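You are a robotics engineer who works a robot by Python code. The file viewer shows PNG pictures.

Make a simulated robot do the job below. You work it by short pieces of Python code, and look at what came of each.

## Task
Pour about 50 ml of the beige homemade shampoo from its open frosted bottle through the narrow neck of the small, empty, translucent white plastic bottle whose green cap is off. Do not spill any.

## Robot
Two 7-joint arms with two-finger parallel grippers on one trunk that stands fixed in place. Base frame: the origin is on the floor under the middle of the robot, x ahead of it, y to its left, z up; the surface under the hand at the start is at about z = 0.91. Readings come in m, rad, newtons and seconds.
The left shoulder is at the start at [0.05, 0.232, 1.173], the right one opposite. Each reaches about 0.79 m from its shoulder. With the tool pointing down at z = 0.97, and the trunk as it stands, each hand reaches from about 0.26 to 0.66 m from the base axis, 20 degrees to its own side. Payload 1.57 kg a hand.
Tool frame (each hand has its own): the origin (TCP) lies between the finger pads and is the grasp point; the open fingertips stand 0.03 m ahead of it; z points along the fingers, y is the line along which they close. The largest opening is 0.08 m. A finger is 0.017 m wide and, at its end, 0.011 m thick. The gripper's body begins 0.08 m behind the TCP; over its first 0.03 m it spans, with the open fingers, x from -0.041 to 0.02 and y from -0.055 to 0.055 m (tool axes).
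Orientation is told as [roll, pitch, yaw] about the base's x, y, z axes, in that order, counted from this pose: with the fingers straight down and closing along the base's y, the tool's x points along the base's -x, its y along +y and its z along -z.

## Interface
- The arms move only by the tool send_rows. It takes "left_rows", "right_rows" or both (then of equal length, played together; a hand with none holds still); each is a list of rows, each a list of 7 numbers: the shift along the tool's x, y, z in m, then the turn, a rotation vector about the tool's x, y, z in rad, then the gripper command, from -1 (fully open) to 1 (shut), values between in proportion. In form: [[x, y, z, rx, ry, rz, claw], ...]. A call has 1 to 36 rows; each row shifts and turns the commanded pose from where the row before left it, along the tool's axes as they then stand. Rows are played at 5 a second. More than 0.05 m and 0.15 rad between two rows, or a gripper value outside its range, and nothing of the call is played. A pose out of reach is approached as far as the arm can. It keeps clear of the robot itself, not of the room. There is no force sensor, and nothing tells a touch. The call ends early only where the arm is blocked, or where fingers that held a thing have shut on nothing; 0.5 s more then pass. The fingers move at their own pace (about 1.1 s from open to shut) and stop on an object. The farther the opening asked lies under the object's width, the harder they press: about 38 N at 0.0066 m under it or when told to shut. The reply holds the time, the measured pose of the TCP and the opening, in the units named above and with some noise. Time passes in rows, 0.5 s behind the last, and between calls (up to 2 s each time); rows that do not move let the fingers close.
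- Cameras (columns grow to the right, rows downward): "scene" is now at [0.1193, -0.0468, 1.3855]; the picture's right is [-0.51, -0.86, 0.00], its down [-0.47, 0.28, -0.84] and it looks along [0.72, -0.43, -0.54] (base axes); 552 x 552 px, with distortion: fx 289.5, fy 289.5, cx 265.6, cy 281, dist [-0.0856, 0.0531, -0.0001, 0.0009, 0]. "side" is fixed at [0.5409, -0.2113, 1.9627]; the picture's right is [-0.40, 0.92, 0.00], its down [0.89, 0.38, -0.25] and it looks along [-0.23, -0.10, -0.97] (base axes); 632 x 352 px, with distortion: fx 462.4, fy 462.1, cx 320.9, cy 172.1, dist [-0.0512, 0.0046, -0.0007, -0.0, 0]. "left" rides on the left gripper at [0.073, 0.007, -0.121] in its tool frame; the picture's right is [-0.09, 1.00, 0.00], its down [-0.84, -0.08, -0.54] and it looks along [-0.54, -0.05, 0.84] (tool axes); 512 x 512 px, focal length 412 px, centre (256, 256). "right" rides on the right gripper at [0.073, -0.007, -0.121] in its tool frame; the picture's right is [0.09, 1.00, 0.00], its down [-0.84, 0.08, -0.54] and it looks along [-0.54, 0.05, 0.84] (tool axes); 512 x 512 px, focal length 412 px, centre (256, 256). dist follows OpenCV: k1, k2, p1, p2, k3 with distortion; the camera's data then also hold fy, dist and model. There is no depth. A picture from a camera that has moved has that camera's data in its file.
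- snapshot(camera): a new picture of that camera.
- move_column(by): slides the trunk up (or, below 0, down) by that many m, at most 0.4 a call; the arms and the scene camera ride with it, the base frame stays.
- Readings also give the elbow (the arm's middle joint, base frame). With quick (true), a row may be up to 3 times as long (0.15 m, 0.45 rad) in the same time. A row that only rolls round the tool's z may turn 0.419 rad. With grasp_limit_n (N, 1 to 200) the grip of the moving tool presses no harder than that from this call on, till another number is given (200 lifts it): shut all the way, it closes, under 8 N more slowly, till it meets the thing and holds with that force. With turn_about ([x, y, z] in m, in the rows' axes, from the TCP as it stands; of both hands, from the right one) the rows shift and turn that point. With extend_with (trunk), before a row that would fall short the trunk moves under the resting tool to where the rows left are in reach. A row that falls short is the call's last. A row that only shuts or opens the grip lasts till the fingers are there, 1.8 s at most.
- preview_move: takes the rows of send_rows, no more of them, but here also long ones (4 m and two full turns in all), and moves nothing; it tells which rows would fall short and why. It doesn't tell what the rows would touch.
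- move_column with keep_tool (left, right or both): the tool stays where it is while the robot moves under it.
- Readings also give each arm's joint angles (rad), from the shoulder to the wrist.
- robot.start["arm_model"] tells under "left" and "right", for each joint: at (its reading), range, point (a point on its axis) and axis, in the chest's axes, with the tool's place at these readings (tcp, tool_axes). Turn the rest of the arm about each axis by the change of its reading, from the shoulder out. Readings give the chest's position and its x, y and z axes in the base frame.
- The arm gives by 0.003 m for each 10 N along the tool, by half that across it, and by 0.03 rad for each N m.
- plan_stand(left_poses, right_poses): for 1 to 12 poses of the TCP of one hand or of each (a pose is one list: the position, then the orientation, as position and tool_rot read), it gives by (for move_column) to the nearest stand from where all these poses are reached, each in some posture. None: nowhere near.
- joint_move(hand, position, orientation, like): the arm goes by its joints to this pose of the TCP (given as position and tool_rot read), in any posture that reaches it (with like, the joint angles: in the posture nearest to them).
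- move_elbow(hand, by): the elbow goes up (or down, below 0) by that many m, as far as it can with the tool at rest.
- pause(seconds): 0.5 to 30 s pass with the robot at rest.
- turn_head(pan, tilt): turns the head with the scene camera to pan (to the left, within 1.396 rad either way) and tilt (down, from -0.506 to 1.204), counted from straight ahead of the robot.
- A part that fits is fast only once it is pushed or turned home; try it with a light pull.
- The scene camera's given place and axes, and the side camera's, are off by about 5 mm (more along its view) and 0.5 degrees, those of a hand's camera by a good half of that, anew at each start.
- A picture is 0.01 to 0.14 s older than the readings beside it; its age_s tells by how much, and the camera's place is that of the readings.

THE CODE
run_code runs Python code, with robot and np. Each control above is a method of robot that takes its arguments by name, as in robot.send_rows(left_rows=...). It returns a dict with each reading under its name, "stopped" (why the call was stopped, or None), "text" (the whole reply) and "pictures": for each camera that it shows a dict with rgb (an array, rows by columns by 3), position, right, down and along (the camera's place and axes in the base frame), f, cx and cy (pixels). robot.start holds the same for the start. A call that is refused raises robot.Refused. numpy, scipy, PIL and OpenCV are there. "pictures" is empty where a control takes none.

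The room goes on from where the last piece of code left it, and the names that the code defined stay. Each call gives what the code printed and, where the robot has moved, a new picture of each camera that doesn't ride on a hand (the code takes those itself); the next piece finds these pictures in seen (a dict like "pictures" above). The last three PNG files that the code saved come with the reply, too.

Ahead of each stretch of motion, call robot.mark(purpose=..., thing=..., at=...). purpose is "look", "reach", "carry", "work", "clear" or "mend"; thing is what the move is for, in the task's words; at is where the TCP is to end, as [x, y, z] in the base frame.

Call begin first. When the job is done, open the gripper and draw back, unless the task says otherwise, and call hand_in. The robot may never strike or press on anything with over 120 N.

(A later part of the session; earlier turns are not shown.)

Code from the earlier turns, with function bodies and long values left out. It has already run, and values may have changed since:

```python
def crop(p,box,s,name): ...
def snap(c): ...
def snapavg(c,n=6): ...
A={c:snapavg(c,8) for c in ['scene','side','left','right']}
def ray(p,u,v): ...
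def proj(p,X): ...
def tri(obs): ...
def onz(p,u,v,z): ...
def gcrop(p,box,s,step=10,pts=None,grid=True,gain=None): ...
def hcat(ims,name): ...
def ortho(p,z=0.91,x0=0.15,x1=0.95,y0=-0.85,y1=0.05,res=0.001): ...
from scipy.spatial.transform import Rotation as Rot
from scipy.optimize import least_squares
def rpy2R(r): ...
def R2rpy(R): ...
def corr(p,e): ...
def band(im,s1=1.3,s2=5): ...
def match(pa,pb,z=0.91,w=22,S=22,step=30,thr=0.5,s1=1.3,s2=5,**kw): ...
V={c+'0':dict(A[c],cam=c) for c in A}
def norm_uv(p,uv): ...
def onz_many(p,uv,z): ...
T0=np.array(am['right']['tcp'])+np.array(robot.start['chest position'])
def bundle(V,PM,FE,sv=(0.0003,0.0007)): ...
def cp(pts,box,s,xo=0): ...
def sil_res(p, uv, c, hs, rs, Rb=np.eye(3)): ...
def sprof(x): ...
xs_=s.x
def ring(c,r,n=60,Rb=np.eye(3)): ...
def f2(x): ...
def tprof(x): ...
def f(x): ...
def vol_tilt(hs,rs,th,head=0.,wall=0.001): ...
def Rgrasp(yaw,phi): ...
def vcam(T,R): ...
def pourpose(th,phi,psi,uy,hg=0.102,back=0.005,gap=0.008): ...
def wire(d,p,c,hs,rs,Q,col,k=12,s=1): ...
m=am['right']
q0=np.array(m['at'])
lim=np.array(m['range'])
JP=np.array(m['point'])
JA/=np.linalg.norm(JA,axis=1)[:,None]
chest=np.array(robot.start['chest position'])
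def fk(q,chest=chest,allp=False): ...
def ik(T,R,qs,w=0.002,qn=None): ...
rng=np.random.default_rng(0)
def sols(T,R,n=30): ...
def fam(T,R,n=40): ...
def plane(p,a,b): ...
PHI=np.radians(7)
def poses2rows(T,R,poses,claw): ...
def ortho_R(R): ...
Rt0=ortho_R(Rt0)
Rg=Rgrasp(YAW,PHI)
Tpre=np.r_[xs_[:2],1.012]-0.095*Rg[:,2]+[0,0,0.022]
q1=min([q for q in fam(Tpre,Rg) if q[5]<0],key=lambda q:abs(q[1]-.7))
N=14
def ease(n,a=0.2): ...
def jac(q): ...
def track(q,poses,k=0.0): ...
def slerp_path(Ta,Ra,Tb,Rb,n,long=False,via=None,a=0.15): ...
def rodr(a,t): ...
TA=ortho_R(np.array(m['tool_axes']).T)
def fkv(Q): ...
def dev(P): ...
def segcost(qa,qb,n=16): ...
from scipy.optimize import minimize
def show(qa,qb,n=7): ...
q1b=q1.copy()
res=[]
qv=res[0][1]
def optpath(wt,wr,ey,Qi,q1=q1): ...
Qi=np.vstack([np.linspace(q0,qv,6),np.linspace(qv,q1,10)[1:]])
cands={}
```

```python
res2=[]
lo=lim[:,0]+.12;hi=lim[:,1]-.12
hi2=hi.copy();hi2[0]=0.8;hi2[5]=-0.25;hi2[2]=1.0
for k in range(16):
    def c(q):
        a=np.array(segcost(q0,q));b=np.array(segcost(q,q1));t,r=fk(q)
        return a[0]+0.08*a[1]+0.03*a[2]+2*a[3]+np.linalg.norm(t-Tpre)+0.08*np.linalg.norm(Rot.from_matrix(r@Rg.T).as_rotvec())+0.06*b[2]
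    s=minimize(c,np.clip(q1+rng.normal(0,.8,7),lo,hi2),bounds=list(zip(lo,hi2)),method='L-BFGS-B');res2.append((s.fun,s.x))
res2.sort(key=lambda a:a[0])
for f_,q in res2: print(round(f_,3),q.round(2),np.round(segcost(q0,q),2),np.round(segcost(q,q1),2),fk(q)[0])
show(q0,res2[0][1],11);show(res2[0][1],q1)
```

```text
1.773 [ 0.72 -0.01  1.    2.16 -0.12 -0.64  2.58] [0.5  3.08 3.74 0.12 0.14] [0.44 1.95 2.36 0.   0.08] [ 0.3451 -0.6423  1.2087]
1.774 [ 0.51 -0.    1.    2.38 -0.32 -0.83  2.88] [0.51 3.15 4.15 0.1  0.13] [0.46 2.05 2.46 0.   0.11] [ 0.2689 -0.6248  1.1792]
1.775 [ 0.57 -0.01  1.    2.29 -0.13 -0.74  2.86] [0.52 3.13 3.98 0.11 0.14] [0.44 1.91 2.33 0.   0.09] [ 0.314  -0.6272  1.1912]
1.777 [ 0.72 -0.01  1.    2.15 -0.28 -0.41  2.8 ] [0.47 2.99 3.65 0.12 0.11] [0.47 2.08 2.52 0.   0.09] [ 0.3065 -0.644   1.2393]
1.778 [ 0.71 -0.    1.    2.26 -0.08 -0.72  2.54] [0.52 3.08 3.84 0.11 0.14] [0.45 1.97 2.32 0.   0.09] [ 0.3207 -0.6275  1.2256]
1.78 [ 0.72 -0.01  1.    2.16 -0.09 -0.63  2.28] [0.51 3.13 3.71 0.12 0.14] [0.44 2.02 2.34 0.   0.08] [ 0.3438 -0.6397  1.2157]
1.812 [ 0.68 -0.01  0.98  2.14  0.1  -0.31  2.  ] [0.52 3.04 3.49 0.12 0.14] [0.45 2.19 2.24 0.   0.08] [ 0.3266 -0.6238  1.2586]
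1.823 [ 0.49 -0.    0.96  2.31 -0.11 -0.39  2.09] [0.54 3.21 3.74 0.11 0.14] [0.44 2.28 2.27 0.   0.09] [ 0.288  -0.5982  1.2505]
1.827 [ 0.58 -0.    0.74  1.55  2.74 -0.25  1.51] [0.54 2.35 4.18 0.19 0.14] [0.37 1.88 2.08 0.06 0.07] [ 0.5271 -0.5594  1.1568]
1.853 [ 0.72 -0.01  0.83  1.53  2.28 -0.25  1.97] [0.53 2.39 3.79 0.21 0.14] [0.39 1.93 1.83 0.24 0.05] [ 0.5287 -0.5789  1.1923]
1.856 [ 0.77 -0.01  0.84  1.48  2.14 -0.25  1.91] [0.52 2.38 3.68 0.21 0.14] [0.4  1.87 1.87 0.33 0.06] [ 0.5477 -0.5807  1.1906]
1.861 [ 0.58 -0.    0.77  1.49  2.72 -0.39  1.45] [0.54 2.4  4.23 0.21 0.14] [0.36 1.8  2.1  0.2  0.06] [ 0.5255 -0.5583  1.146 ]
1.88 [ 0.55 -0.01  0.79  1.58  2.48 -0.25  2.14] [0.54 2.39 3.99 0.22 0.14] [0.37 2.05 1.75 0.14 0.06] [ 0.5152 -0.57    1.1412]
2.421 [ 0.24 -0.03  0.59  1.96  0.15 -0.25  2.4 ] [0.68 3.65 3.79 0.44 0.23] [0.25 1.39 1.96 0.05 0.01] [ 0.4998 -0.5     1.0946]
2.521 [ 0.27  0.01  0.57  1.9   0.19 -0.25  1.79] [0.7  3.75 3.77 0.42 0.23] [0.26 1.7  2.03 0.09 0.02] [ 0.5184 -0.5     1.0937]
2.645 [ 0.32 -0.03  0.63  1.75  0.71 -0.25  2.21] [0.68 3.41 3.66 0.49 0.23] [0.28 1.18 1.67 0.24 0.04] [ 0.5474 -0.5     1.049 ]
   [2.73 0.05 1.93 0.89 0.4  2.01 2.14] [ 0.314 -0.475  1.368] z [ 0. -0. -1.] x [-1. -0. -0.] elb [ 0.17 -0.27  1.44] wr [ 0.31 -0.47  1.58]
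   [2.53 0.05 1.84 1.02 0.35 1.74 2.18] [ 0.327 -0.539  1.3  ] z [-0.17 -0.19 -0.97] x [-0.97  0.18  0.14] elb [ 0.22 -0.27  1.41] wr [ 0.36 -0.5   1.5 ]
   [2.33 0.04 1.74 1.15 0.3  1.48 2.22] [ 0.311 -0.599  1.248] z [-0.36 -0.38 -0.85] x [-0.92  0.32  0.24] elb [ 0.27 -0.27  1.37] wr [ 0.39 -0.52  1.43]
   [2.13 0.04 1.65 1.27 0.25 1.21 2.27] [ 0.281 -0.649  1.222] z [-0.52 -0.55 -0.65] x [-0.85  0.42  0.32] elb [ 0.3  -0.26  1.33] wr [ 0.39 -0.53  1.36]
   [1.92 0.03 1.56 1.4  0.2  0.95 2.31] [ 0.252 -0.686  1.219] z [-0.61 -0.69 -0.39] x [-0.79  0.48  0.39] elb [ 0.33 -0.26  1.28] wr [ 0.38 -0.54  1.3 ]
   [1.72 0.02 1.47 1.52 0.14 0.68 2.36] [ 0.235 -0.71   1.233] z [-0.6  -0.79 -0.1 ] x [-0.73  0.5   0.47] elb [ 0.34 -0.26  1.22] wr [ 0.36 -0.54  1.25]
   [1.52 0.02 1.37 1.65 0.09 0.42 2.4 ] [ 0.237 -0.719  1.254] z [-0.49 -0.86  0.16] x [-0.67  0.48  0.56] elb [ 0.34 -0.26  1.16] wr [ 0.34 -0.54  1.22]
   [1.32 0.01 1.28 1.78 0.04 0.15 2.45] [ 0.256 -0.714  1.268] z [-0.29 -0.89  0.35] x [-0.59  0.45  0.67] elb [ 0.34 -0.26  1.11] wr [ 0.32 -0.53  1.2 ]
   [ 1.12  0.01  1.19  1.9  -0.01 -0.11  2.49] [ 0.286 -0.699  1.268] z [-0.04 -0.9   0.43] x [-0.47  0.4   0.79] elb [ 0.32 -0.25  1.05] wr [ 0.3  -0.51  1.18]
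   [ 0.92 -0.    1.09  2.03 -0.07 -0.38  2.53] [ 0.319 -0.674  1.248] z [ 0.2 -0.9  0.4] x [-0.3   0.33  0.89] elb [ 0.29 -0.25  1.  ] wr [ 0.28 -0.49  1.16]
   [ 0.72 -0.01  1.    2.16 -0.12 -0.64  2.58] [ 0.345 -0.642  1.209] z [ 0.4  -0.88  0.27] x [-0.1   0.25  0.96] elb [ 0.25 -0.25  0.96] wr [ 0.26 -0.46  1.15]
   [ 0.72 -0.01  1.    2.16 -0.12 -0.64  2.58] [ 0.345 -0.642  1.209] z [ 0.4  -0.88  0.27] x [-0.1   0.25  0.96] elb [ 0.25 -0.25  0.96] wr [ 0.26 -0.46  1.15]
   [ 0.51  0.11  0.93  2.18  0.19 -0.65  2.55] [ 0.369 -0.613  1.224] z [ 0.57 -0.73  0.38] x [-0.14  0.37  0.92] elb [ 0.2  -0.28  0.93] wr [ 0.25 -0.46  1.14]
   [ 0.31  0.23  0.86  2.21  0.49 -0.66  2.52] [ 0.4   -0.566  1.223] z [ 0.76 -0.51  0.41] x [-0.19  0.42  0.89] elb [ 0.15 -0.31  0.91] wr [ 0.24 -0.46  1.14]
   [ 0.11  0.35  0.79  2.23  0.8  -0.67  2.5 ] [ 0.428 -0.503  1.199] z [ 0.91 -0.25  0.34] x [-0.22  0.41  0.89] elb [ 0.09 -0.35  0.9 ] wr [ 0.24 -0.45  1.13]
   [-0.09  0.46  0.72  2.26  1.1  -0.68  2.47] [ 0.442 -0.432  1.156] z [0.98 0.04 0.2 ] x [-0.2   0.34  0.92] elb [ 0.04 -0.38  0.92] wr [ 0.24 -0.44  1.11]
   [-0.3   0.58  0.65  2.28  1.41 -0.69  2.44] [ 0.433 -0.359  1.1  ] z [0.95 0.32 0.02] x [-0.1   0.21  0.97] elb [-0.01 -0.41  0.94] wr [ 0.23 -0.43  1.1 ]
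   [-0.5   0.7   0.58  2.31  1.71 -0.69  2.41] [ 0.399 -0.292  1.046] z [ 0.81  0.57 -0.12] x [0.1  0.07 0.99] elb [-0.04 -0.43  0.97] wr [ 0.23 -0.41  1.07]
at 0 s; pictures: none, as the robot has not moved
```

```python
pts=np.array([np.r_[xs_[:2],1.075],np.r_[xs_[:2],.91]])
res3=[]
for vis in (0,1):
  for k in range(4):
    def c(x):
        qa,qb=x[:7],x[7:]
        a=np.array(segcost(q0,qa))+np.array(segcost(qa,qb))+np.array(segcost(qb,q1,6));t,r=fk(qb)
        uv=proj(vcam(t,r),pts)
        return a[0]+0.08*a[1]+0.03*a[2]+2*a[3]+vis*0.01*np.maximum(0,np.abs(uv-256)-190).sum()+2*max(0,qb[5]+0.3)+2*max(0,0.55-qb[1])
    s=minimize(c,np.clip(np.r_[qv,q1]+rng.normal(0,.15,14),np.r_[lo,lo],np.r_[hi,hi]),bounds=list(zip(np.r_[lo,lo],np.r_[hi,hi])),method='SLSQP',options=dict(maxiter=200));res3.append((vis,s.fun,s.x))
    x=s.x;print(vis,round(s.fun,3),x.round(2),np.round(segcost(q0,x[:7]),2),np.round(segcost(x[:7],x[7:]),2),np.round(segcost(x[7:],q1),2))
for vis in (0,1):
    x=min([r for r in res3 if r[0]==vis],key=lambda r:r[1])[2];print(vis);show(q0,x[:7]);show(x[:7],x[7:]);show(x[7:],q1,3)
```

```text
0 1.288 [ 1.71  0.03  0.42  1.28  1.47  1.89  1.54 -0.49  0.55  0.46  2.37  1.66 -0.34  2.35] [0.17 1.03 2.23 0.   0.07] [0.53 3.19 3.46 0.   0.12] [0.04 0.37 0.42 0.   0.  ]
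0 1.285 [ 1.6   0.04  0.27  1.43  1.44  1.89  1.55 -0.56  0.56  0.45  2.36  1.64 -0.3   2.36] [0.2  1.26 2.41 0.   0.09] [0.5  3.08 3.37 0.   0.11] [0.02 0.36 0.46 0.   0.  ]
0 1.272 [ 1.74  0.03  0.45  1.16  1.31  1.89  1.62 -0.58  0.55  0.46  2.37  1.64 -0.31  2.29] [0.15 1.03 2.08 0.   0.06] [0.56 3.2  3.54 0.   0.14] [0.01 0.34 0.46 0.   0.  ]
0 1.275 [ 1.69  0.04  0.38  1.28  1.44  1.88  1.53 -0.55  0.55  0.45  2.36  1.67 -0.3   2.29] [0.18 1.08 2.26 0.   0.07] [0.53 3.13 3.44 0.   0.12] [0.02 0.37 0.46 0.   0.  ]
1 1.272 [ 1.65  0.04  0.33  1.31  1.43  1.89  1.59 -0.57  0.55  0.45  2.37  1.64 -0.3   2.31] [0.18 1.16 2.3  0.   0.08] [0.52 3.1  3.42 0.   0.12] [0.01 0.35 0.47 0.   0.  ]
1 1.29 [ 1.57  0.04  0.24  1.38  1.49  1.89  1.63 -0.45  0.55  0.47  2.31  1.61 -0.3   2.27] [0.21 1.3  2.43 0.   0.09] [0.46 2.92 3.24 0.   0.11] [0.06 0.44 0.47 0.   0.  ]
1 1.272 [ 1.68  0.03  0.37  1.25  1.39  1.89  1.5  -0.54  0.55  0.45  2.36  1.64 -0.3   2.29] [0.17 1.09 2.25 0.   0.07] [0.53 3.11 3.46 0.   0.13] [0.02 0.36 0.46 0.   0.  ]
1 1.286 [ 1.72  0.03  0.41  1.27  1.37  1.87  1.52 -0.45  0.55  0.42  2.32  1.64 -0.3   2.24] [0.17 1.05 2.2  0.   0.07] [0.53 3.14 3.38 0.   0.11] [0.04 0.41 0.49 0.   0.  ]
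0
   [2.73 0.05 1.93 0.89 0.4  2.01 2.14] [ 0.314 -0.475  1.368] z [ 0. -0. -1.] x [-1. -0. -0.] elb [ 0.17 -0.27  1.44] wr [ 0.31 -0.47  1.58]
   [2.57 0.05 1.68 0.94 0.56 1.99 2.05] [ 0.314 -0.5    1.341] z [-0.06 -0.03 -1.  ] x [-0.99  0.08  0.06] elb [ 0.21 -0.27  1.42] wr [ 0.33 -0.49  1.55]
   [2.4  0.05 1.44 0.98 0.71 1.97 1.97] [ 0.311 -0.521  1.327] z [-0.11 -0.11 -0.99] x [-0.98  0.16  0.09] elb [ 0.25 -0.27  1.39] wr [ 0.33 -0.5   1.53]
   [2.24 0.04 1.19 1.03 0.86 1.95 1.88] [ 0.31  -0.536  1.324] z [-0.16 -0.23 -0.96] x [-0.97  0.2   0.12] elb [ 0.28 -0.26  1.36] wr [ 0.34 -0.49  1.53]
   [2.07 0.04 0.94 1.07 1.01 1.93 1.79] [ 0.317 -0.542  1.332] z [-0.22 -0.39 -0.9 ] x [-0.97  0.21  0.14] elb [ 0.3  -0.26  1.33] wr [ 0.36 -0.46  1.52]
   [1.91 0.03 0.7  1.11 1.16 1.91 1.71] [ 0.336 -0.537  1.345] z [-0.26 -0.56 -0.78] x [-0.97  0.19  0.18] elb [ 0.32 -0.26  1.29] wr [ 0.39 -0.42  1.51]
   [1.74 0.03 0.45 1.16 1.31 1.89 1.62] [ 0.369 -0.518  1.358] z [-0.27 -0.74 -0.62] x [-0.96  0.12  0.27] elb [ 0.34 -0.25  1.24] wr [ 0.42 -0.36  1.49]
   [1.74 0.03 0.45 1.16 1.31 1.89 1.62] [ 0.369 -0.518  1.358] z [-0.27 -0.74 -0.62] x [-0.96  0.12  0.27] elb [ 0.34 -0.25  1.24] wr [ 0.42 -0.36  1.49]
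   [1.36 0.11 0.45 1.36 1.37 1.52 1.73] [ 0.379 -0.591  1.3  ] z [-0.36 -0.89 -0.27] x [-0.91  0.26  0.32] elb [ 0.34 -0.28  1.13] wr [ 0.45 -0.4   1.36]
   [0.97 0.2  0.45 1.56 1.42 1.15 1.84] [ 0.379 -0.625  1.273] z [-0.29 -0.94  0.16] x [-0.87  0.33  0.36] elb [ 0.3  -0.3   1.03] wr [ 0.44 -0.43  1.24]
   [0.58 0.29 0.45 1.76 1.48 0.79 1.95] [ 0.394 -0.61   1.263] z [ 0.   -0.84  0.55] x [-0.85  0.28  0.43] elb [ 0.22 -0.33  0.95] wr [ 0.39 -0.43  1.15]
   [0.2  0.38 0.45 1.96 1.53 0.42 2.07] [ 0.427 -0.542  1.234] z [ 0.44 -0.55  0.71] x [-0.78  0.15  0.61] elb [ 0.12 -0.35  0.91] wr [ 0.33 -0.43  1.08]
   [-0.19  0.46  0.45  2.17  1.59  0.05  2.18] [ 0.446 -0.431  1.159] z [ 0.84 -0.12  0.54] x [-0.54  0.01  0.84] elb [ 0.02 -0.37  0.92] wr [ 0.27 -0.41  1.05]
   [-0.58  0.55  0.46  2.37  1.64 -0.31  2.29] [ 0.401 -0.301  1.053] z [0.93 0.35 0.11] x [-0.1  -0.05  0.99] elb [-0.07 -0.39  0.96] wr [ 0.21 -0.38  1.03]
   [-0.58  0.55  0.46  2.37  1.64 -0.31  2.29] [ 0.401 -0.301  1.053] z [0.93 0.35 0.11] x [-0.1  -0.05  0.99] elb [-0.07 -0.39  0.96] wr [ 0.21 -0.38  1.03]
   [-0.54  0.63  0.52  2.34  1.68 -0.5   2.35] [ 0.402 -0.294  1.049] z [0.88 0.48 0.  ] x [-0.  0.  1.] elb [-0.05 -0.41  0.96] wr [ 0.22 -0.39  1.05]
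   [-0.5   0.7   0.58  2.31  1.71 -0.69  2.41] [ 0.399 -0.292  1.046] z [ 0.81  0.57 -0.12] x [0.1  0.07 0.99] elb [-0.04 -0.43  0.97] wr [ 0.23 -0.41  1.07]
1
   [2.73 0.05 1.93 0.89 0.4  2.01 2.14] [ 0.314 -0.475  1.368] z [ 0. -0. -1.] x [-1. -0. -0.] elb [ 0.17 -0.27  1.44] wr [ 0.31 -0.47  1.58]
   [2.56 0.05 1.67 0.95 0.57 1.99 2.03] [ 0.313 -0.501  1.337] z [-0.06 -0.02 -1.  ] x [-1.    0.08  0.06] elb [ 0.21 -0.27  1.42] wr [ 0.33 -0.5   1.55]
   [2.38 0.05 1.41 1.01 0.73 1.97 1.92] [ 0.308 -0.522  1.32 ] z [-0.11 -0.1  -0.99] x [-0.99  0.14  0.09] elb [ 0.25 -0.27  1.39] wr [ 0.33 -0.5   1.53]
   [2.21 0.04 1.15 1.07 0.9  1.95 1.82] [ 0.306 -0.537  1.318] z [-0.16 -0.23 -0.96] x [-0.98  0.18  0.12] elb [ 0.28 -0.26  1.35] wr [ 0.34 -0.49  1.52]
   [2.03 0.04 0.89 1.13 1.06 1.93 1.71] [ 0.313 -0.543  1.327] z [-0.2  -0.4  -0.89] x [-0.97  0.17  0.14] elb [ 0.31 -0.26  1.32] wr [ 0.36 -0.46  1.52]
   [1.86 0.04 0.63 1.19 1.23 1.91 1.6 ] [ 0.334 -0.535  1.344] z [-0.23 -0.59 -0.77] x [-0.97  0.12  0.2 ] elb [ 0.33 -0.26  1.27] wr [ 0.38 -0.41  1.51]
   [1.68 0.03 0.37 1.25 1.39 1.89 1.5 ] [ 0.372 -0.512  1.358] z [-0.22 -0.78 -0.59] x [-0.95  0.04  0.31] elb [ 0.34 -0.25  1.23] wr [ 0.42 -0.35  1.48]
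   [1.68 0.03 0.37 1.25 1.39 1.89 1.5 ] [ 0.372 -0.512  1.358] z [-0.22 -0.78 -0.59] x [-0.95  0.04  0.31] elb [ 0.34 -0.25  1.23] wr [ 0.42 -0.35  1.48]
   [1.31 0.12 0.38 1.43 1.43 1.52 1.63] [ 0.382 -0.579  1.307] z [-0.31 -0.92 -0.23] x [-0.91  0.21  0.37] elb [ 0.34 -0.28  1.12] wr [ 0.45 -0.39  1.36]
   [0.94 0.21 0.4  1.62 1.47 1.16 1.76] [ 0.384 -0.609  1.283] z [-0.24 -0.95  0.19] x [-0.87  0.3   0.39] elb [ 0.29 -0.3   1.02] wr [ 0.43 -0.41  1.24]
   [0.57 0.29 0.41 1.8  1.52 0.79 1.89] [ 0.4   -0.592  1.271] z [ 0.04 -0.82  0.57] x [-0.85  0.27  0.45] elb [ 0.22 -0.33  0.95] wr [ 0.39 -0.42  1.15]
   [0.2  0.38 0.42 1.99 1.56 0.43 2.02] [ 0.431 -0.526  1.24 ] z [ 0.45 -0.53  0.72] x [-0.78  0.15  0.61] elb [ 0.12 -0.35  0.91] wr [ 0.34 -0.42  1.09]
   [-0.17  0.46  0.44  2.18  1.6   0.06  2.16] [ 0.446 -0.422  1.167] z [ 0.83 -0.11  0.55] x [-0.56  0.01  0.83] elb [ 0.02 -0.37  0.91] wr [ 0.27 -0.4   1.05]
   [-0.54  0.55  0.45  2.36  1.64 -0.3   2.29] [ 0.406 -0.302  1.063] z [0.93 0.35 0.14] x [-0.13 -0.06  0.99] elb [-0.06 -0.39  0.95] wr [ 0.21 -0.38  1.03]
   [-0.54  0.55  0.45  2.36  1.64 -0.3   2.29] [ 0.406 -0.302  1.063] z [0.93 0.35 0.14] x [-0.13 -0.06  0.99] elb [-0.06 -0.39  0.95] wr [ 0.21 -0.38  1.03]
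   [-0.52  0.63  0.51  2.33  1.68 -0.5   2.35] [ 0.405 -0.294  1.054] z [0.88 0.47 0.02] x [-0.02 -0.    1.  ] elb [-0.05 -0.41  0.96] wr [ 0.22 -0.39  1.05]
   [-0.5   0.7   0.58  2.31  1.71 -0.69  2.41] [ 0.399 -0.292  1.046] z [ 0.81  0.57 -0.12] x [0.1  0.07 0.99] elb [-0.04 -0.43  0.97] wr [ 0.23 -0.41  1.07]
at 0 s; pictures: none, as the robot has not moved
```

```python
chest0=chest.copy()
chest[2]=chest0[2]+0.095
for yaw in (25,35):
    Rg=Rgrasp(np.radians(yaw),PHI)
    for d in (0.012,0.095):
        T=np.r_[xs_[:2],1.012]-d*Rg[:,2];print(yaw,d,T)
        for q in fam(T,Rg):
            if q[5]<0: print('  ',q.round(2),fk(q,allp=True)[2][3].round(2))
for th in (30,55,76):
    T,R,_,_=pourpose(np.radians(th),PHI,np.radians(35),np.radians(62));print(th,T)
    for q in fam(T,R):
        if q[5]<0: print('  ',q.round(2),fk(q,allp=True)[2][3].round(2))
chest[:]=chest0
```

```text
25 0.012 [ 0.465  -0.2428  1.0135]
   [-0.1  -0.2   0.5   2.04  1.13 -1.07  1.97] [ 0.04 -0.18  0.98]
   [-0.22  0.1   0.29  2.04  1.22 -0.76  2.13] [ 0.   -0.27  0.98]
   [-0.28  0.4   0.1   2.04  1.26 -0.46  2.31] [-0.01 -0.35  1.  ]
   [-0.29  0.7  -0.09  2.04  1.06 -0.17  2.7 ] [ 0.01 -0.42  1.05]
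   [-0.18  1.   -0.38  2.04 -1.07 -0.17 -1.25] [ 0.04 -0.48  1.1 ]
25 0.095 [ 0.3903 -0.2776  1.0236]
   [-0.27 -0.2   0.68  2.2   1.32 -1.2   1.95] [-0.01 -0.19  0.98]
   [-0.46  0.1   0.47  2.2   1.46 -0.84  2.03] [-0.06 -0.27  1.  ]
   [-0.59  0.4   0.33  2.2   1.6  -0.5   2.05] [-0.08 -0.35  1.03]
   [-0.68  0.7   0.21  2.2   1.93 -0.19  1.87] [-0.08 -0.43  1.08]
   [-0.75  1.    0.09  2.2  -1.99 -0.16 -0.36] [-0.04 -0.48  1.14]
35 0.012 [ 0.466  -0.2446  1.0135]
   [ 0.05 -0.2   0.65  1.94  1.18 -1.36  1.89] [ 0.08 -0.19  0.98]
   [-0.12  0.1   0.39  1.94  1.38 -1.02  2.  ] [ 0.03 -0.27  0.98]
   [-0.21  0.4   0.18  1.94  1.56 -0.7   2.04] [ 0.01 -0.35  1.  ]
   [-0.24  0.7  -0.02  1.94  1.83 -0.39  1.97] [ 0.02 -0.42  1.04]
   [-0.17  1.   -0.29  1.94  2.85 -0.15  1.13] [ 0.04 -0.48  1.1 ]
35 0.095 [ 0.3985 -0.2918  1.0236]
   [ 0.   -0.2   0.89  2.05  1.32 -1.59  1.9 ] [ 0.06 -0.19  0.98]
   [-0.28  0.1   0.61  2.05  1.55 -1.18  1.95] [-0.01 -0.27  0.98]
   [-0.45  0.4   0.43  2.05  1.77 -0.82  1.92] [-0.05 -0.36  1.02]
   [-0.58  0.7   0.29  2.05  2.12 -0.51  1.72] [-0.06 -0.43  1.07]
30 [ 0.6122 -0.5135  1.0057]
   [ 0.75  0.1   1.03  1.22  0.45 -1.12  1.5 ] [ 0.26 -0.28  1.06]
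   [ 0.47  0.4   0.48  1.22  0.83 -0.86  1.9 ] [ 0.19 -0.36  1.04]
   [ 0.36  0.7   0.07  1.22  1.08 -0.6   2.18] [ 0.15 -0.42  1.07]
   [ 0.45  1.   -0.44  1.22  1.28 -0.3   2.45] [ 0.14 -0.48  1.13]
55 [ 0.6051 -0.527   1.0273]
   [ 0.74  0.1   0.84  1.35  0.14 -1.12  1.49] [ 0.26 -0.28  1.06]
   [ 0.52  0.4   0.42  1.35  0.41 -1.02  1.91] [ 0.2  -0.36  1.04]
   [ 0.43  0.7   0.06  1.35  0.6  -0.86  2.25] [ 0.16 -0.42  1.07]
   [ 0.51  1.   -0.4   1.35  0.72 -0.66  2.61] [ 0.15 -0.48  1.13]
76 [ 0.6028 -0.5312  1.049 ]
   [ 0.73  0.1   0.68  1.41 -0.13 -1.12  1.47] [ 0.26 -0.27  1.06]
   [ 0.57  0.4   0.3   1.41  0.11 -1.12  1.86] [ 0.21 -0.35  1.05]
   [ 0.53  0.7  -0.05  1.41  0.31 -1.06  2.21] [ 0.18 -0.42  1.08]
   [ 0.66  1.   -0.54  1.41  0.49 -0.93  2.56] [ 0.17 -0.48  1.15]
at 0 s; pictures: none, as the robot has not moved
```

```python
YAW=np.radians(30);Rg=Rgrasp(YAW,PHI)
Tg=np.r_[xs_[:2],1.012]-0.010*Rg[:,2]
robot.mark(purpose='reach',thing='open frosted bottle of beige homemade shampoo',at=[float(v) for v in Tg])
r=robot.move_column(by=0.09,keep_tool='both');print(r['text'])
last=r
chest[:]=r['chest position'];qc=np.array(r['right_joint angles']);print(fk(qc)[0])
Tpre=np.r_[xs_[:2],1.012]-0.10*Rg[:,2]+[0,0,0.025]
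q1=min([q for q in fam(Tpre,Rg) if q[5]<0],key=lambda q:abs(q[1]-.4));print(Tpre,q1)
res=[]
for k in range(10):
    def c(q):
        a=np.array(segcost(qc,q))+np.array(segcost(q,q1));return a[0]+0.08*a[1]+0.03*a[2]+2*a[3]
    s=minimize(c,np.clip((qc+q1)/2+rng.normal(0,.7,7),lo,hi),bounds=list(zip(lo,hi)),method='L-BFGS-B');res.append((s.fun,s.x))
res.sort(key=lambda a:a[0])
print('direct',np.round(segcost(qc,q1),2))
for f_,q in res: print(round(f_,3),q.round(2),np.round(segcost(qc,q),2),np.round(segcost(q,q1),2))
qv=res[0][1];show(qc,qv);show(qv,q1,11)
```

```text
time: 1.8
left_position: [0.3472, -0.013, 1.2896]
left_tool_rot: [-0.002, -0.001, 0.003]
left_grip_width: 0.0799
left_joint angles: [2.135, 0.152, -1.435, 1.494, -1.016, 1.808, -1.689]
left_elbow: [0.2993, 0.2549, 1.4229]
right_position: [0.3147, -0.4754, 1.367]
right_tool_rot: [-0.004, -0.001, 0.002]
right_grip_width: 0.0802
right_joint angles: [2.717, -0.08, 1.96, 1.356, 0.422, 1.674, 2.044]
right_elbow: [0.1774, -0.23, 1.5289]
trunk travel left (down, up): [-0.432, 0.011]
chest position: [-0.0002, 0.0008, 1.2614]
chest axes: [[1.0, 0.0, 0.0], [0.0, 1.0, -0.0001], [0.0, 0.0001, 1.0]]
head pan, tilt: [-0.532, 0.574]
[ 0.3144 -0.4735  1.3657]
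[ 0.3898 -0.2874  1.0492] [-0.5245  0.4     0.4642  2.2221  1.639  -0.7176  2.1175]
direct [1.19 4.75 4.58 0.7  0.31]
1.44 [1.09 0.2  0.12 1.49 1.82 1.89 1.57] [0.31 1.73 2.89 0.06 0.11] [0.46 2.89 3.23 0.   0.07]
1.44 [1.11 0.19 0.13 1.48 1.81 1.89 1.57] [0.3  1.71 2.87 0.06 0.11] [0.46 2.9  3.24 0.   0.07]
1.44 [1.11 0.19 0.13 1.48 1.8  1.89 1.55] [0.3  1.71 2.87 0.06 0.11] [0.46 2.9  3.24 0.   0.07]
1.44 [1.08 0.2  0.11 1.49 1.83 1.89 1.54] [0.31 1.74 2.91 0.06 0.11] [0.46 2.87 3.23 0.   0.07]
1.441 [1.05 0.2  0.1  1.52 1.81 1.89 1.38] [0.32 1.78 2.96 0.06 0.11] [0.45 2.84 3.24 0.   0.07]
1.626 [-0.36  0.16 -0.12  2.39  1.52  1.69  1.86] [0.46 3.2  4.02 0.09 0.14] [0.35 2.22 2.52 0.   0.12]
1.683 [0.56 0.06 0.41 2.23 1.94 1.26 1.28] [0.43 2.19 3.3  0.12 0.14] [0.47 2.53 2.45 0.   0.11]
1.762 [ 0.89  0.15  1.58  1.96  0.77 -1.56  2.22] [0.51 3.08 3.81 0.13 0.14] [0.45 1.45 2.21 0.   0.08]
1.763 [ 0.85  0.15  1.55  1.95  0.76 -1.5   2.26] [0.51 3.08 3.78 0.13 0.14] [0.44 1.43 2.14 0.   0.08]
1.787 [ 1.38  0.12  1.62  2.18  0.38 -1.75  2.53] [0.47 2.82 3.82 0.11 0.14] [0.52 2.03 2.8  0.   0.1 ]
   [ 2.72 -0.08  1.96  1.36  0.42  1.67  2.04] [ 0.314 -0.473  1.366] z [ 0. -0. -1.] x [-1. -0. -0.] elb [ 0.18 -0.23  1.53] wr [ 0.31 -0.47  1.58]
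   [ 2.45 -0.03  1.65  1.38  0.65  1.71  1.96] [ 0.301 -0.512  1.327] z [-0.05  0.01 -1.  ] x [-0.98  0.19  0.05] elb [ 0.24 -0.24  1.49] wr [ 0.31 -0.51  1.54]
   [2.18 0.01 1.35 1.4  0.89 1.75 1.88] [ 0.287 -0.547  1.312] z [-0.1  -0.1  -0.99] x [-0.94  0.33  0.06] elb [ 0.29 -0.25  1.43] wr [ 0.31 -0.53  1.52]
   [1.91 0.06 1.04 1.42 1.12 1.78 1.8 ] [ 0.286 -0.572  1.319] z [-0.17 -0.3  -0.94] x [-0.93  0.37  0.05] elb [ 0.32 -0.27  1.37] wr [ 0.32 -0.51  1.52]
   [1.63 0.11 0.73 1.44 1.35 1.82 1.72] [ 0.311 -0.58   1.335] z [-0.25 -0.53 -0.81] x [-0.95  0.3   0.09] elb [ 0.34 -0.28  1.3 ] wr [ 0.36 -0.47  1.5 ]
   [1.36 0.15 0.43 1.46 1.59 1.85 1.65] [ 0.366 -0.564  1.336] z [-0.26 -0.75 -0.61] x [-0.96  0.14  0.24] elb [ 0.34 -0.28  1.22] wr [ 0.42 -0.41  1.46]
   [1.09 0.2  0.12 1.49 1.82 1.89 1.57] [ 0.439 -0.523  1.295] z [-0.18 -0.9  -0.4 ] x [-0.86 -0.06  0.51] elb [ 0.31 -0.29  1.15] wr [ 0.48 -0.33  1.38]
   [1.09 0.2  0.12 1.49 1.82 1.89 1.57] [ 0.439 -0.523  1.295] z [-0.18 -0.9  -0.4 ] x [-0.86 -0.06  0.51] elb [ 0.31 -0.29  1.15] wr [ 0.48 -0.33  1.38]
   [0.93 0.22 0.15 1.56 1.8  1.63 1.62] [ 0.447 -0.552  1.288] z [-0.11 -0.98 -0.18] x [-0.84  0.    0.54] elb [ 0.29 -0.3   1.11] wr [ 0.47 -0.35  1.32]
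   [0.77 0.24 0.19 1.63 1.78 1.37 1.68] [ 0.455 -0.567  1.285] z [-0.01 -1.    0.05] x [-0.83  0.04  0.56] elb [ 0.26 -0.3   1.07] wr [ 0.46 -0.36  1.27]
   [0.61 0.26 0.22 1.71 1.77 1.11 1.73] [ 0.465 -0.568  1.283] z [ 0.14 -0.95  0.26] x [-0.8   0.05  0.59] elb [ 0.23 -0.31  1.04] wr [ 0.44 -0.37  1.23]
   [0.45 0.28 0.26 1.78 1.75 0.85 1.79] [ 0.476 -0.554  1.277] z [ 0.31 -0.85  0.43] x [-0.77  0.04  0.64] elb [ 0.19 -0.32  1.02] wr [ 0.41 -0.38  1.19]
   [0.28 0.3  0.29 1.85 1.73 0.58 1.84] [ 0.486 -0.526  1.263] z [ 0.5  -0.68  0.53] x [-0.71  0.02  0.7 ] elb [ 0.15 -0.32  1.  ] wr [ 0.38 -0.38  1.15]
   [0.12 0.32 0.33 1.93 1.71 0.32 1.9 ] [ 0.493 -0.486  1.239] z [ 0.69 -0.47  0.55] x [-0.63 -0.01  0.78] elb [ 0.1  -0.33  0.99] wr [ 0.35 -0.39  1.12]
   [-0.04  0.34  0.36  2.    1.69  0.06  1.95] [ 0.491 -0.438  1.203] z [ 0.85 -0.22  0.48] x [-0.5  -0.03  0.87] elb [ 0.06 -0.34  0.99] wr [ 0.31 -0.39  1.1 ]
   [-0.2   0.36  0.4   2.07  1.68 -0.2   2.01] [ 0.475 -0.386  1.157] z [0.94 0.03 0.33] x [-0.33 -0.04  0.94] elb [ 0.01 -0.34  0.99] wr [ 0.28 -0.39  1.09]
   [-0.36  0.38  0.43  2.15  1.66 -0.46  2.06] [ 0.443 -0.334  1.103] z [0.95 0.28 0.12] x [-0.12 -0.01  0.99] elb [-0.03 -0.35  1.  ] wr [ 0.24 -0.39  1.08]
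   [-0.52  0.4   0.46  2.22  1.64 -0.72  2.12] [ 0.39  -0.287  1.049] z [ 0.86  0.5  -0.12] x [0.11 0.06 0.99] elb [-0.07 -0.35  1.02] wr [ 0.21 -0.39  1.07]
at 2 s; pictures: scene, side
```

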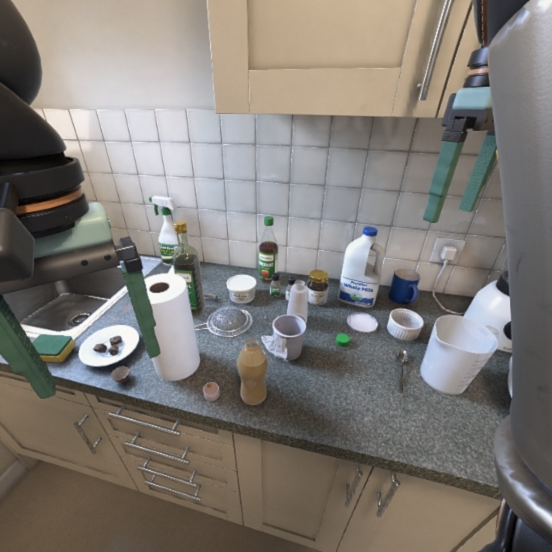

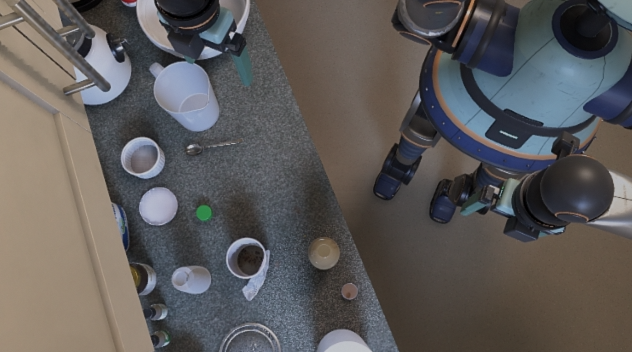

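```python
V['scene1']=dict(snapavg('scene',10),cam='scene')
def fl(a): return [float(v) for v in a]
def state(r): return np.array(r['right_position']),rpy2R(r['right_tool_rot'])
def addview(name,cam,n=4):
    p=snapavg(cam,n);p['cam']=cam;p['T'],p['R']=state(last);V[name]=p;return p
Tv,Rv=fk(qv);Rv=ortho_R(Rv)
last=robot.joint_move(hand='right',position=fl(Tv),orientation=fl(R2rpy(Rv)),like=fl(qv));print(last['text'])
addview('right1','right')
if last['stopped'] is None and np.abs(np.array(last['right_joint angles'])-qv).max()<0.25:
    last=robot.joint_move(hand='right',position=fl(Tpre),orientation=fl(R2rpy(Rg)),like=fl(q1));print(last['text'])
    p=addview('right2','right');crop(p,(0,0,512,512),2,'a.png')
crop(V['right1'],(0,0,512,512),1,'b.png')
```

```text
Traceback (most recent call last):
  File "code21", line 8, in <module>
    last=robot.joint_move(hand='right',position=fl(Tv),orientation=fl(R2rpy(Rv)),like=fl(qv));print(last['text'])
Refused: it found no way there; nothing moved
at 2 s; pictures: scene, side
```

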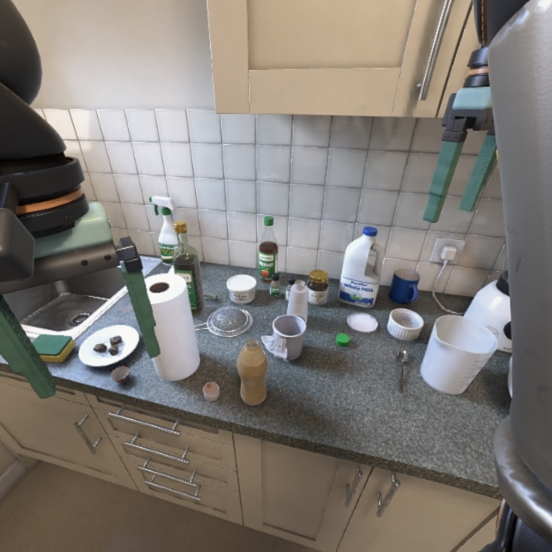

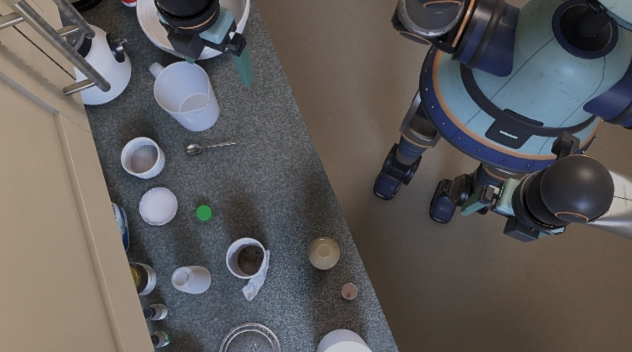

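```python
lo3=lo.copy();hi3=hi.copy();lo3[6]=2.15;hi3[5]=1.7
res=[]
for k in range(6):
    def c(q):
        a=np.array(segcost(qc,q))+np.array(segcost(q,q1));return a[0]+0.08*a[1]+0.03*a[2]+1*a[3]
    s=minimize(c,np.clip(qv+rng.normal(0,.2,7),lo3,hi3),bounds=list(zip(lo3,hi3)),method='L-BFGS-B');res.append((s.fun,s.x))
res.sort(key=lambda a:a[0])
for f_,q in res: print(round(f_,3),q.round(2),np.round(segcost(qc,q),2),np.round(segcost(q,q1),2))
qv=res[0][1];show(qc,qv);show(qv,q1,11)
```

```text
1.399 [1.02 0.1  0.18 1.58 1.74 1.7  2.15] [0.32 1.88 2.81 0.09 0.12] [0.43 2.87 2.97 0.   0.06]
1.399 [1.02 0.1  0.18 1.58 1.74 1.7  2.15] [0.32 1.88 2.81 0.09 0.12] [0.43 2.88 2.97 0.   0.06]
1.399 [1.01 0.1  0.18 1.58 1.75 1.7  2.15] [0.32 1.88 2.81 0.09 0.12] [0.43 2.87 2.97 0.   0.06]
1.399 [1.02 0.1  0.18 1.58 1.74 1.7  2.15] [0.32 1.88 2.81 0.09 0.12] [0.43 2.87 2.97 0.   0.06]
1.399 [0.98 0.1  0.16 1.6  1.74 1.7  2.15] [0.33 1.92 2.84 0.09 0.12] [0.42 2.84 2.95 0.   0.06]
1.399 [1.   0.1  0.17 1.6  1.74 1.7  2.15] [0.33 1.91 2.83 0.09 0.12] [0.43 2.86 2.96 0.   0.06]
   [ 2.72 -0.08  1.96  1.36  0.42  1.67  2.04] [ 0.314 -0.473  1.366] z [ 0. -0. -1.] x [-1. -0. -0.] elb [ 0.18 -0.23  1.53] wr [ 0.31 -0.47  1.58]
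   [ 2.43 -0.05  1.66  1.39  0.64  1.68  2.06] [ 0.303 -0.512  1.322] z [-0.07 -0.02 -1.  ] x [-0.96  0.28  0.06] elb [ 0.24 -0.24  1.48] wr [ 0.32 -0.51  1.53]
   [ 2.15 -0.02  1.37  1.43  0.86  1.68  2.08] [ 0.289 -0.548  1.304] z [-0.14 -0.15 -0.98] x [-0.87  0.49  0.05] elb [ 0.29 -0.24  1.43] wr [ 0.32 -0.52  1.51]
   [1.87 0.01 1.07 1.47 1.08 1.69 2.1 ] [ 0.287 -0.574  1.309] z [-0.22 -0.36 -0.91] x [-0.8   0.6  -0.04] elb [ 0.33 -0.25  1.36] wr [ 0.33 -0.5   1.5 ]
   [1.58 0.04 0.77 1.51 1.3  1.69 2.11] [ 0.312 -0.582  1.325] z [-0.28 -0.6  -0.75] x [-0.82  0.56 -0.14] elb [ 0.34 -0.26  1.28] wr [ 0.37 -0.46  1.48]
   [1.3  0.07 0.48 1.55 1.52 1.7  2.13] [ 0.369 -0.564  1.33 ] z [-0.25 -0.82 -0.52] x [-0.91  0.38 -0.16] elb [ 0.34 -0.26  1.2 ] wr [ 0.42 -0.39  1.44]
   [1.02 0.1  0.18 1.58 1.74 1.7  2.15] [ 0.448 -0.515  1.294] z [-0.09 -0.95 -0.3 ] x [-0.99  0.11 -0.04] elb [ 0.31 -0.26  1.12] wr [ 0.47 -0.32  1.36]
   [1.02 0.1  0.18 1.58 1.74 1.7  2.15] [ 0.448 -0.515  1.294] z [-0.09 -0.95 -0.3 ] x [-0.99  0.11 -0.04] elb [ 0.31 -0.26  1.12] wr [ 0.47 -0.32  1.36]
   [0.86 0.13 0.21 1.65 1.73 1.46 2.15] [ 0.452 -0.54   1.288] z [-0.03 -1.   -0.08] x [-1.    0.03  0.03] elb [ 0.28 -0.27  1.09] wr [ 0.46 -0.33  1.3 ]
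   [0.71 0.16 0.24 1.71 1.72 1.22 2.14] [ 0.457 -0.553  1.286] z [ 0.06 -0.99  0.14] x [-0.99 -0.04  0.12] elb [ 0.25 -0.28  1.05] wr [ 0.44 -0.35  1.26]
   [0.55 0.19 0.27 1.78 1.71 0.97 2.14] [ 0.464 -0.551  1.283] z [ 0.19 -0.92  0.33] x [-0.96 -0.11  0.25] elb [ 0.22 -0.29  1.03] wr [ 0.42 -0.36  1.21]
   [0.4  0.22 0.29 1.84 1.7  0.73 2.14] [ 0.473 -0.537  1.275] z [ 0.36 -0.81  0.47] x [-0.9  -0.17  0.4 ] elb [ 0.18 -0.3   1.01] wr [ 0.4  -0.37  1.18]
   [0.25 0.25 0.32 1.9  1.69 0.49 2.13] [ 0.482 -0.51   1.261] z [ 0.54 -0.64  0.55] x [-0.81 -0.21  0.55] elb [ 0.14 -0.31  0.99] wr [ 0.37 -0.38  1.14]
   [0.09 0.28 0.35 1.97 1.68 0.25 2.13] [ 0.488 -0.472  1.235] z [ 0.72 -0.42  0.55] x [-0.67 -0.22  0.71] elb [ 0.09 -0.32  0.98] wr [ 0.34 -0.38  1.12]
   [-0.06  0.31  0.38  2.03  1.67  0.01  2.13] [ 0.485 -0.428  1.199] z [ 0.86 -0.19  0.47] x [-0.5  -0.2   0.84] elb [ 0.05 -0.33  0.98] wr [ 0.3  -0.39  1.1 ]
   [-0.22  0.34  0.41  2.09  1.66 -0.23  2.12] [ 0.47  -0.379  1.154] z [0.95 0.06 0.32] x [-0.31 -0.14  0.94] elb [ 0.01 -0.34  0.99] wr [ 0.27 -0.39  1.09]
   [-0.37  0.37  0.44  2.16  1.65 -0.48  2.12] [ 0.439 -0.331  1.102] z [0.95 0.29 0.11] x [-0.1  -0.06  0.99] elb [-0.03 -0.35  1.  ] wr [ 0.24 -0.39  1.08]
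   [-0.52  0.4   0.46  2.22  1.64 -0.72  2.12] [ 0.39  -0.287  1.049] z [ 0.86  0.5  -0.12] x [0.11 0.06 0.99] elb [-0.07 -0.35  1.02] wr [ 0.21 -0.39  1.07]
at 2 s; pictures: none, as the robot has not moved
```

```python
Tv,Rv=fk(qv);Rv=ortho_R(Rv)
last=robot.joint_move(hand='right',position=fl(Tv),orientation=fl(R2rpy(Rv)),like=fl(qv));print(last['text'])
addview('right1','right',1)
if last['stopped'] is None and np.abs(np.array(last['right_joint angles'])-qv).max()<0.25:
    last=robot.joint_move(hand='right',position=fl(Tpre),orientation=fl(R2rpy(Rg)),like=fl(q1));print(last['text'])
    p=addview('right2','right');crop(p,(0,0,512,512),2,'a.png')
crop(V['right1'],(0,0,512,512),1,'b.png')
```

```text
time: 4.2
left_position: [0.3464, -0.0144, 1.2906]
left_tool_rot: [-0.002, -0.003, 0.003]
left_grip_width: 0.0799
left_joint angles: [2.133, 0.154, -1.435, 1.494, -1.018, 1.806, -1.691]
left_elbow: [0.2981, 0.2579, 1.4229]
right_position: [0.4798, -0.5036, 1.4093]
right_tool_rot: [-0.996, -0.354, 0.742]
right_grip_width: 0.0717
right_joint angles: [2.824, -0.234, 2.239, 1.689, 0.967, 0.497, 1.307]
right_elbow: [0.1525, -0.1811, 1.5352]
trunk travel left (down, up): [-0.431, 0.012]
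chest position: [-0.0013, -0.0003, 1.2643]
chest axes: [[1.0, 0.0001, 0.0011], [-0.0001, 1.0, 0.0006], [-0.0011, -0.0006, 1.0]]
head pan, tilt: [-0.532, 0.574]
stopped (right hand): the arm was blocked; the commanded pose is now the measured one
at 4 s; pictures: scene, side, b.png
```

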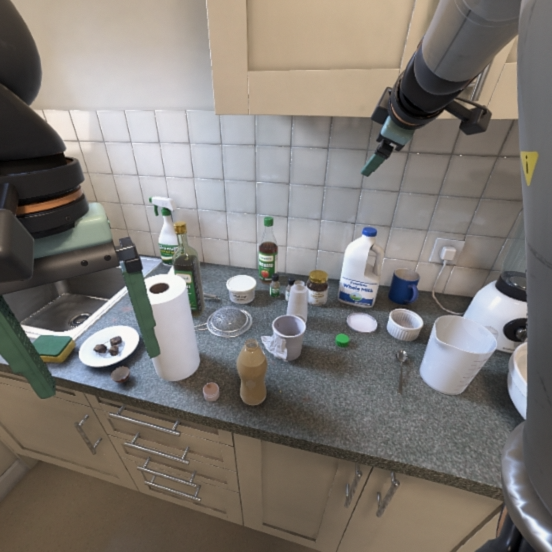

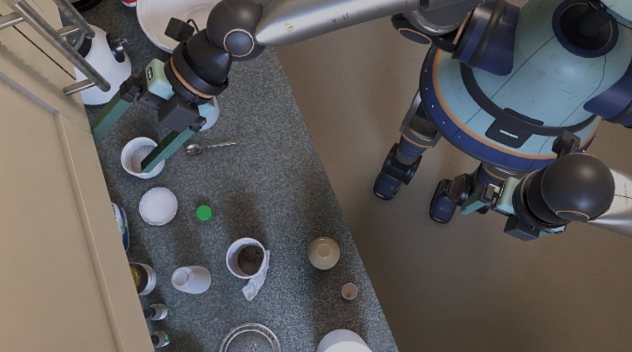

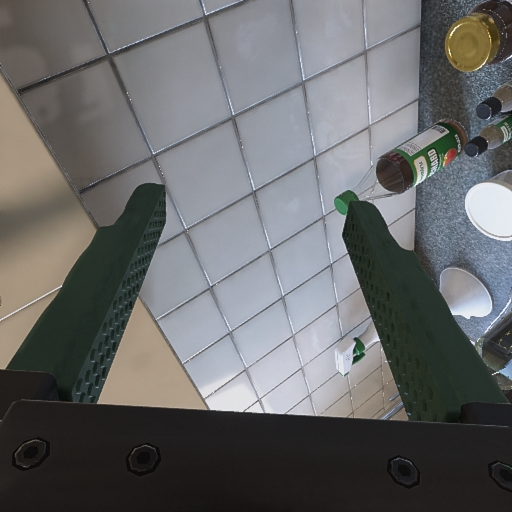

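```python
chest[:]=last['chest position'];qc=np.array(last['right_joint angles']);T,R=state(last)
t,r,ps=fk(qc,allp=True);print(t,T,np.degrees(Rot.from_matrix(r@R.T).as_rotvec()));print(R);print(ps)
for y in(-.05,.05):
    for z in (0.03,-0.03,-0.08):
        X=T+R@[0,y,z];print(X,'out of cabinet face',(1.017-X[0]+X[1])/1.414,'below',1.45-X[2])
print(R2rpy(Rv),Tv)
s1=snapavg('side',4);s2=snapavg('scene',4)
hcat([gcrop(A['side'],(0,0,300,350),3,grid=False),gcrop(s1,(0,0,300,350),3,grid=False)],'a.png')
hcat([gcrop(V['scene1'],(180,0,552,420),2,grid=False),gcrop(s2,(180,0,552,420),2,grid=False)],'b.png')
```

```text
[ 0.479  -0.5038  1.4101] [ 0.4798 -0.5036  1.4093] [-0.1093  0.1903  0.0257]
[[-0.6914 -0.1529  0.7061]
 [-0.6339  0.5974 -0.4913]
 [-0.3467 -0.7873 -0.51  ]]
[[ 0.0487 -0.168   1.2643]
 [ 0.0487 -0.2324  1.2643]
 [ 0.0755 -0.2119  1.346 ]
 [ 0.151  -0.1794  1.536 ]
 [ 0.2139 -0.2483  1.5425]
 [ 0.331  -0.4005  1.5175]
 [ 0.3698 -0.4276  1.4894]]
[ 0.5086 -0.5482  1.4334] out of cabinet face -0.02817261071650429 below 0.016635551879376376
[ 0.4663 -0.5187  1.464 ] out of cabinet face 0.0226364115784448 below -0.01396164164162017
[ 0.431  -0.4942  1.4895] out of cabinet face 0.06497726349090234 below -0.03945930290911748
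[ 0.4933 -0.4885  1.3546] out of cabinet face 0.024888340896802516 below 0.09536164164162009
[ 0.451  -0.459   1.3852] out of cabinet face 0.0756973631917516 below 0.06476444812062354
[ 0.4157 -0.4344  1.4107] out of cabinet face 0.11803821510420923 below 0.039266786853126234
[-1.2672 -0.0416 -0.1061] [ 0.4478 -0.5153  1.294 ]
at 4 s; pictures: a.png, b.png
```

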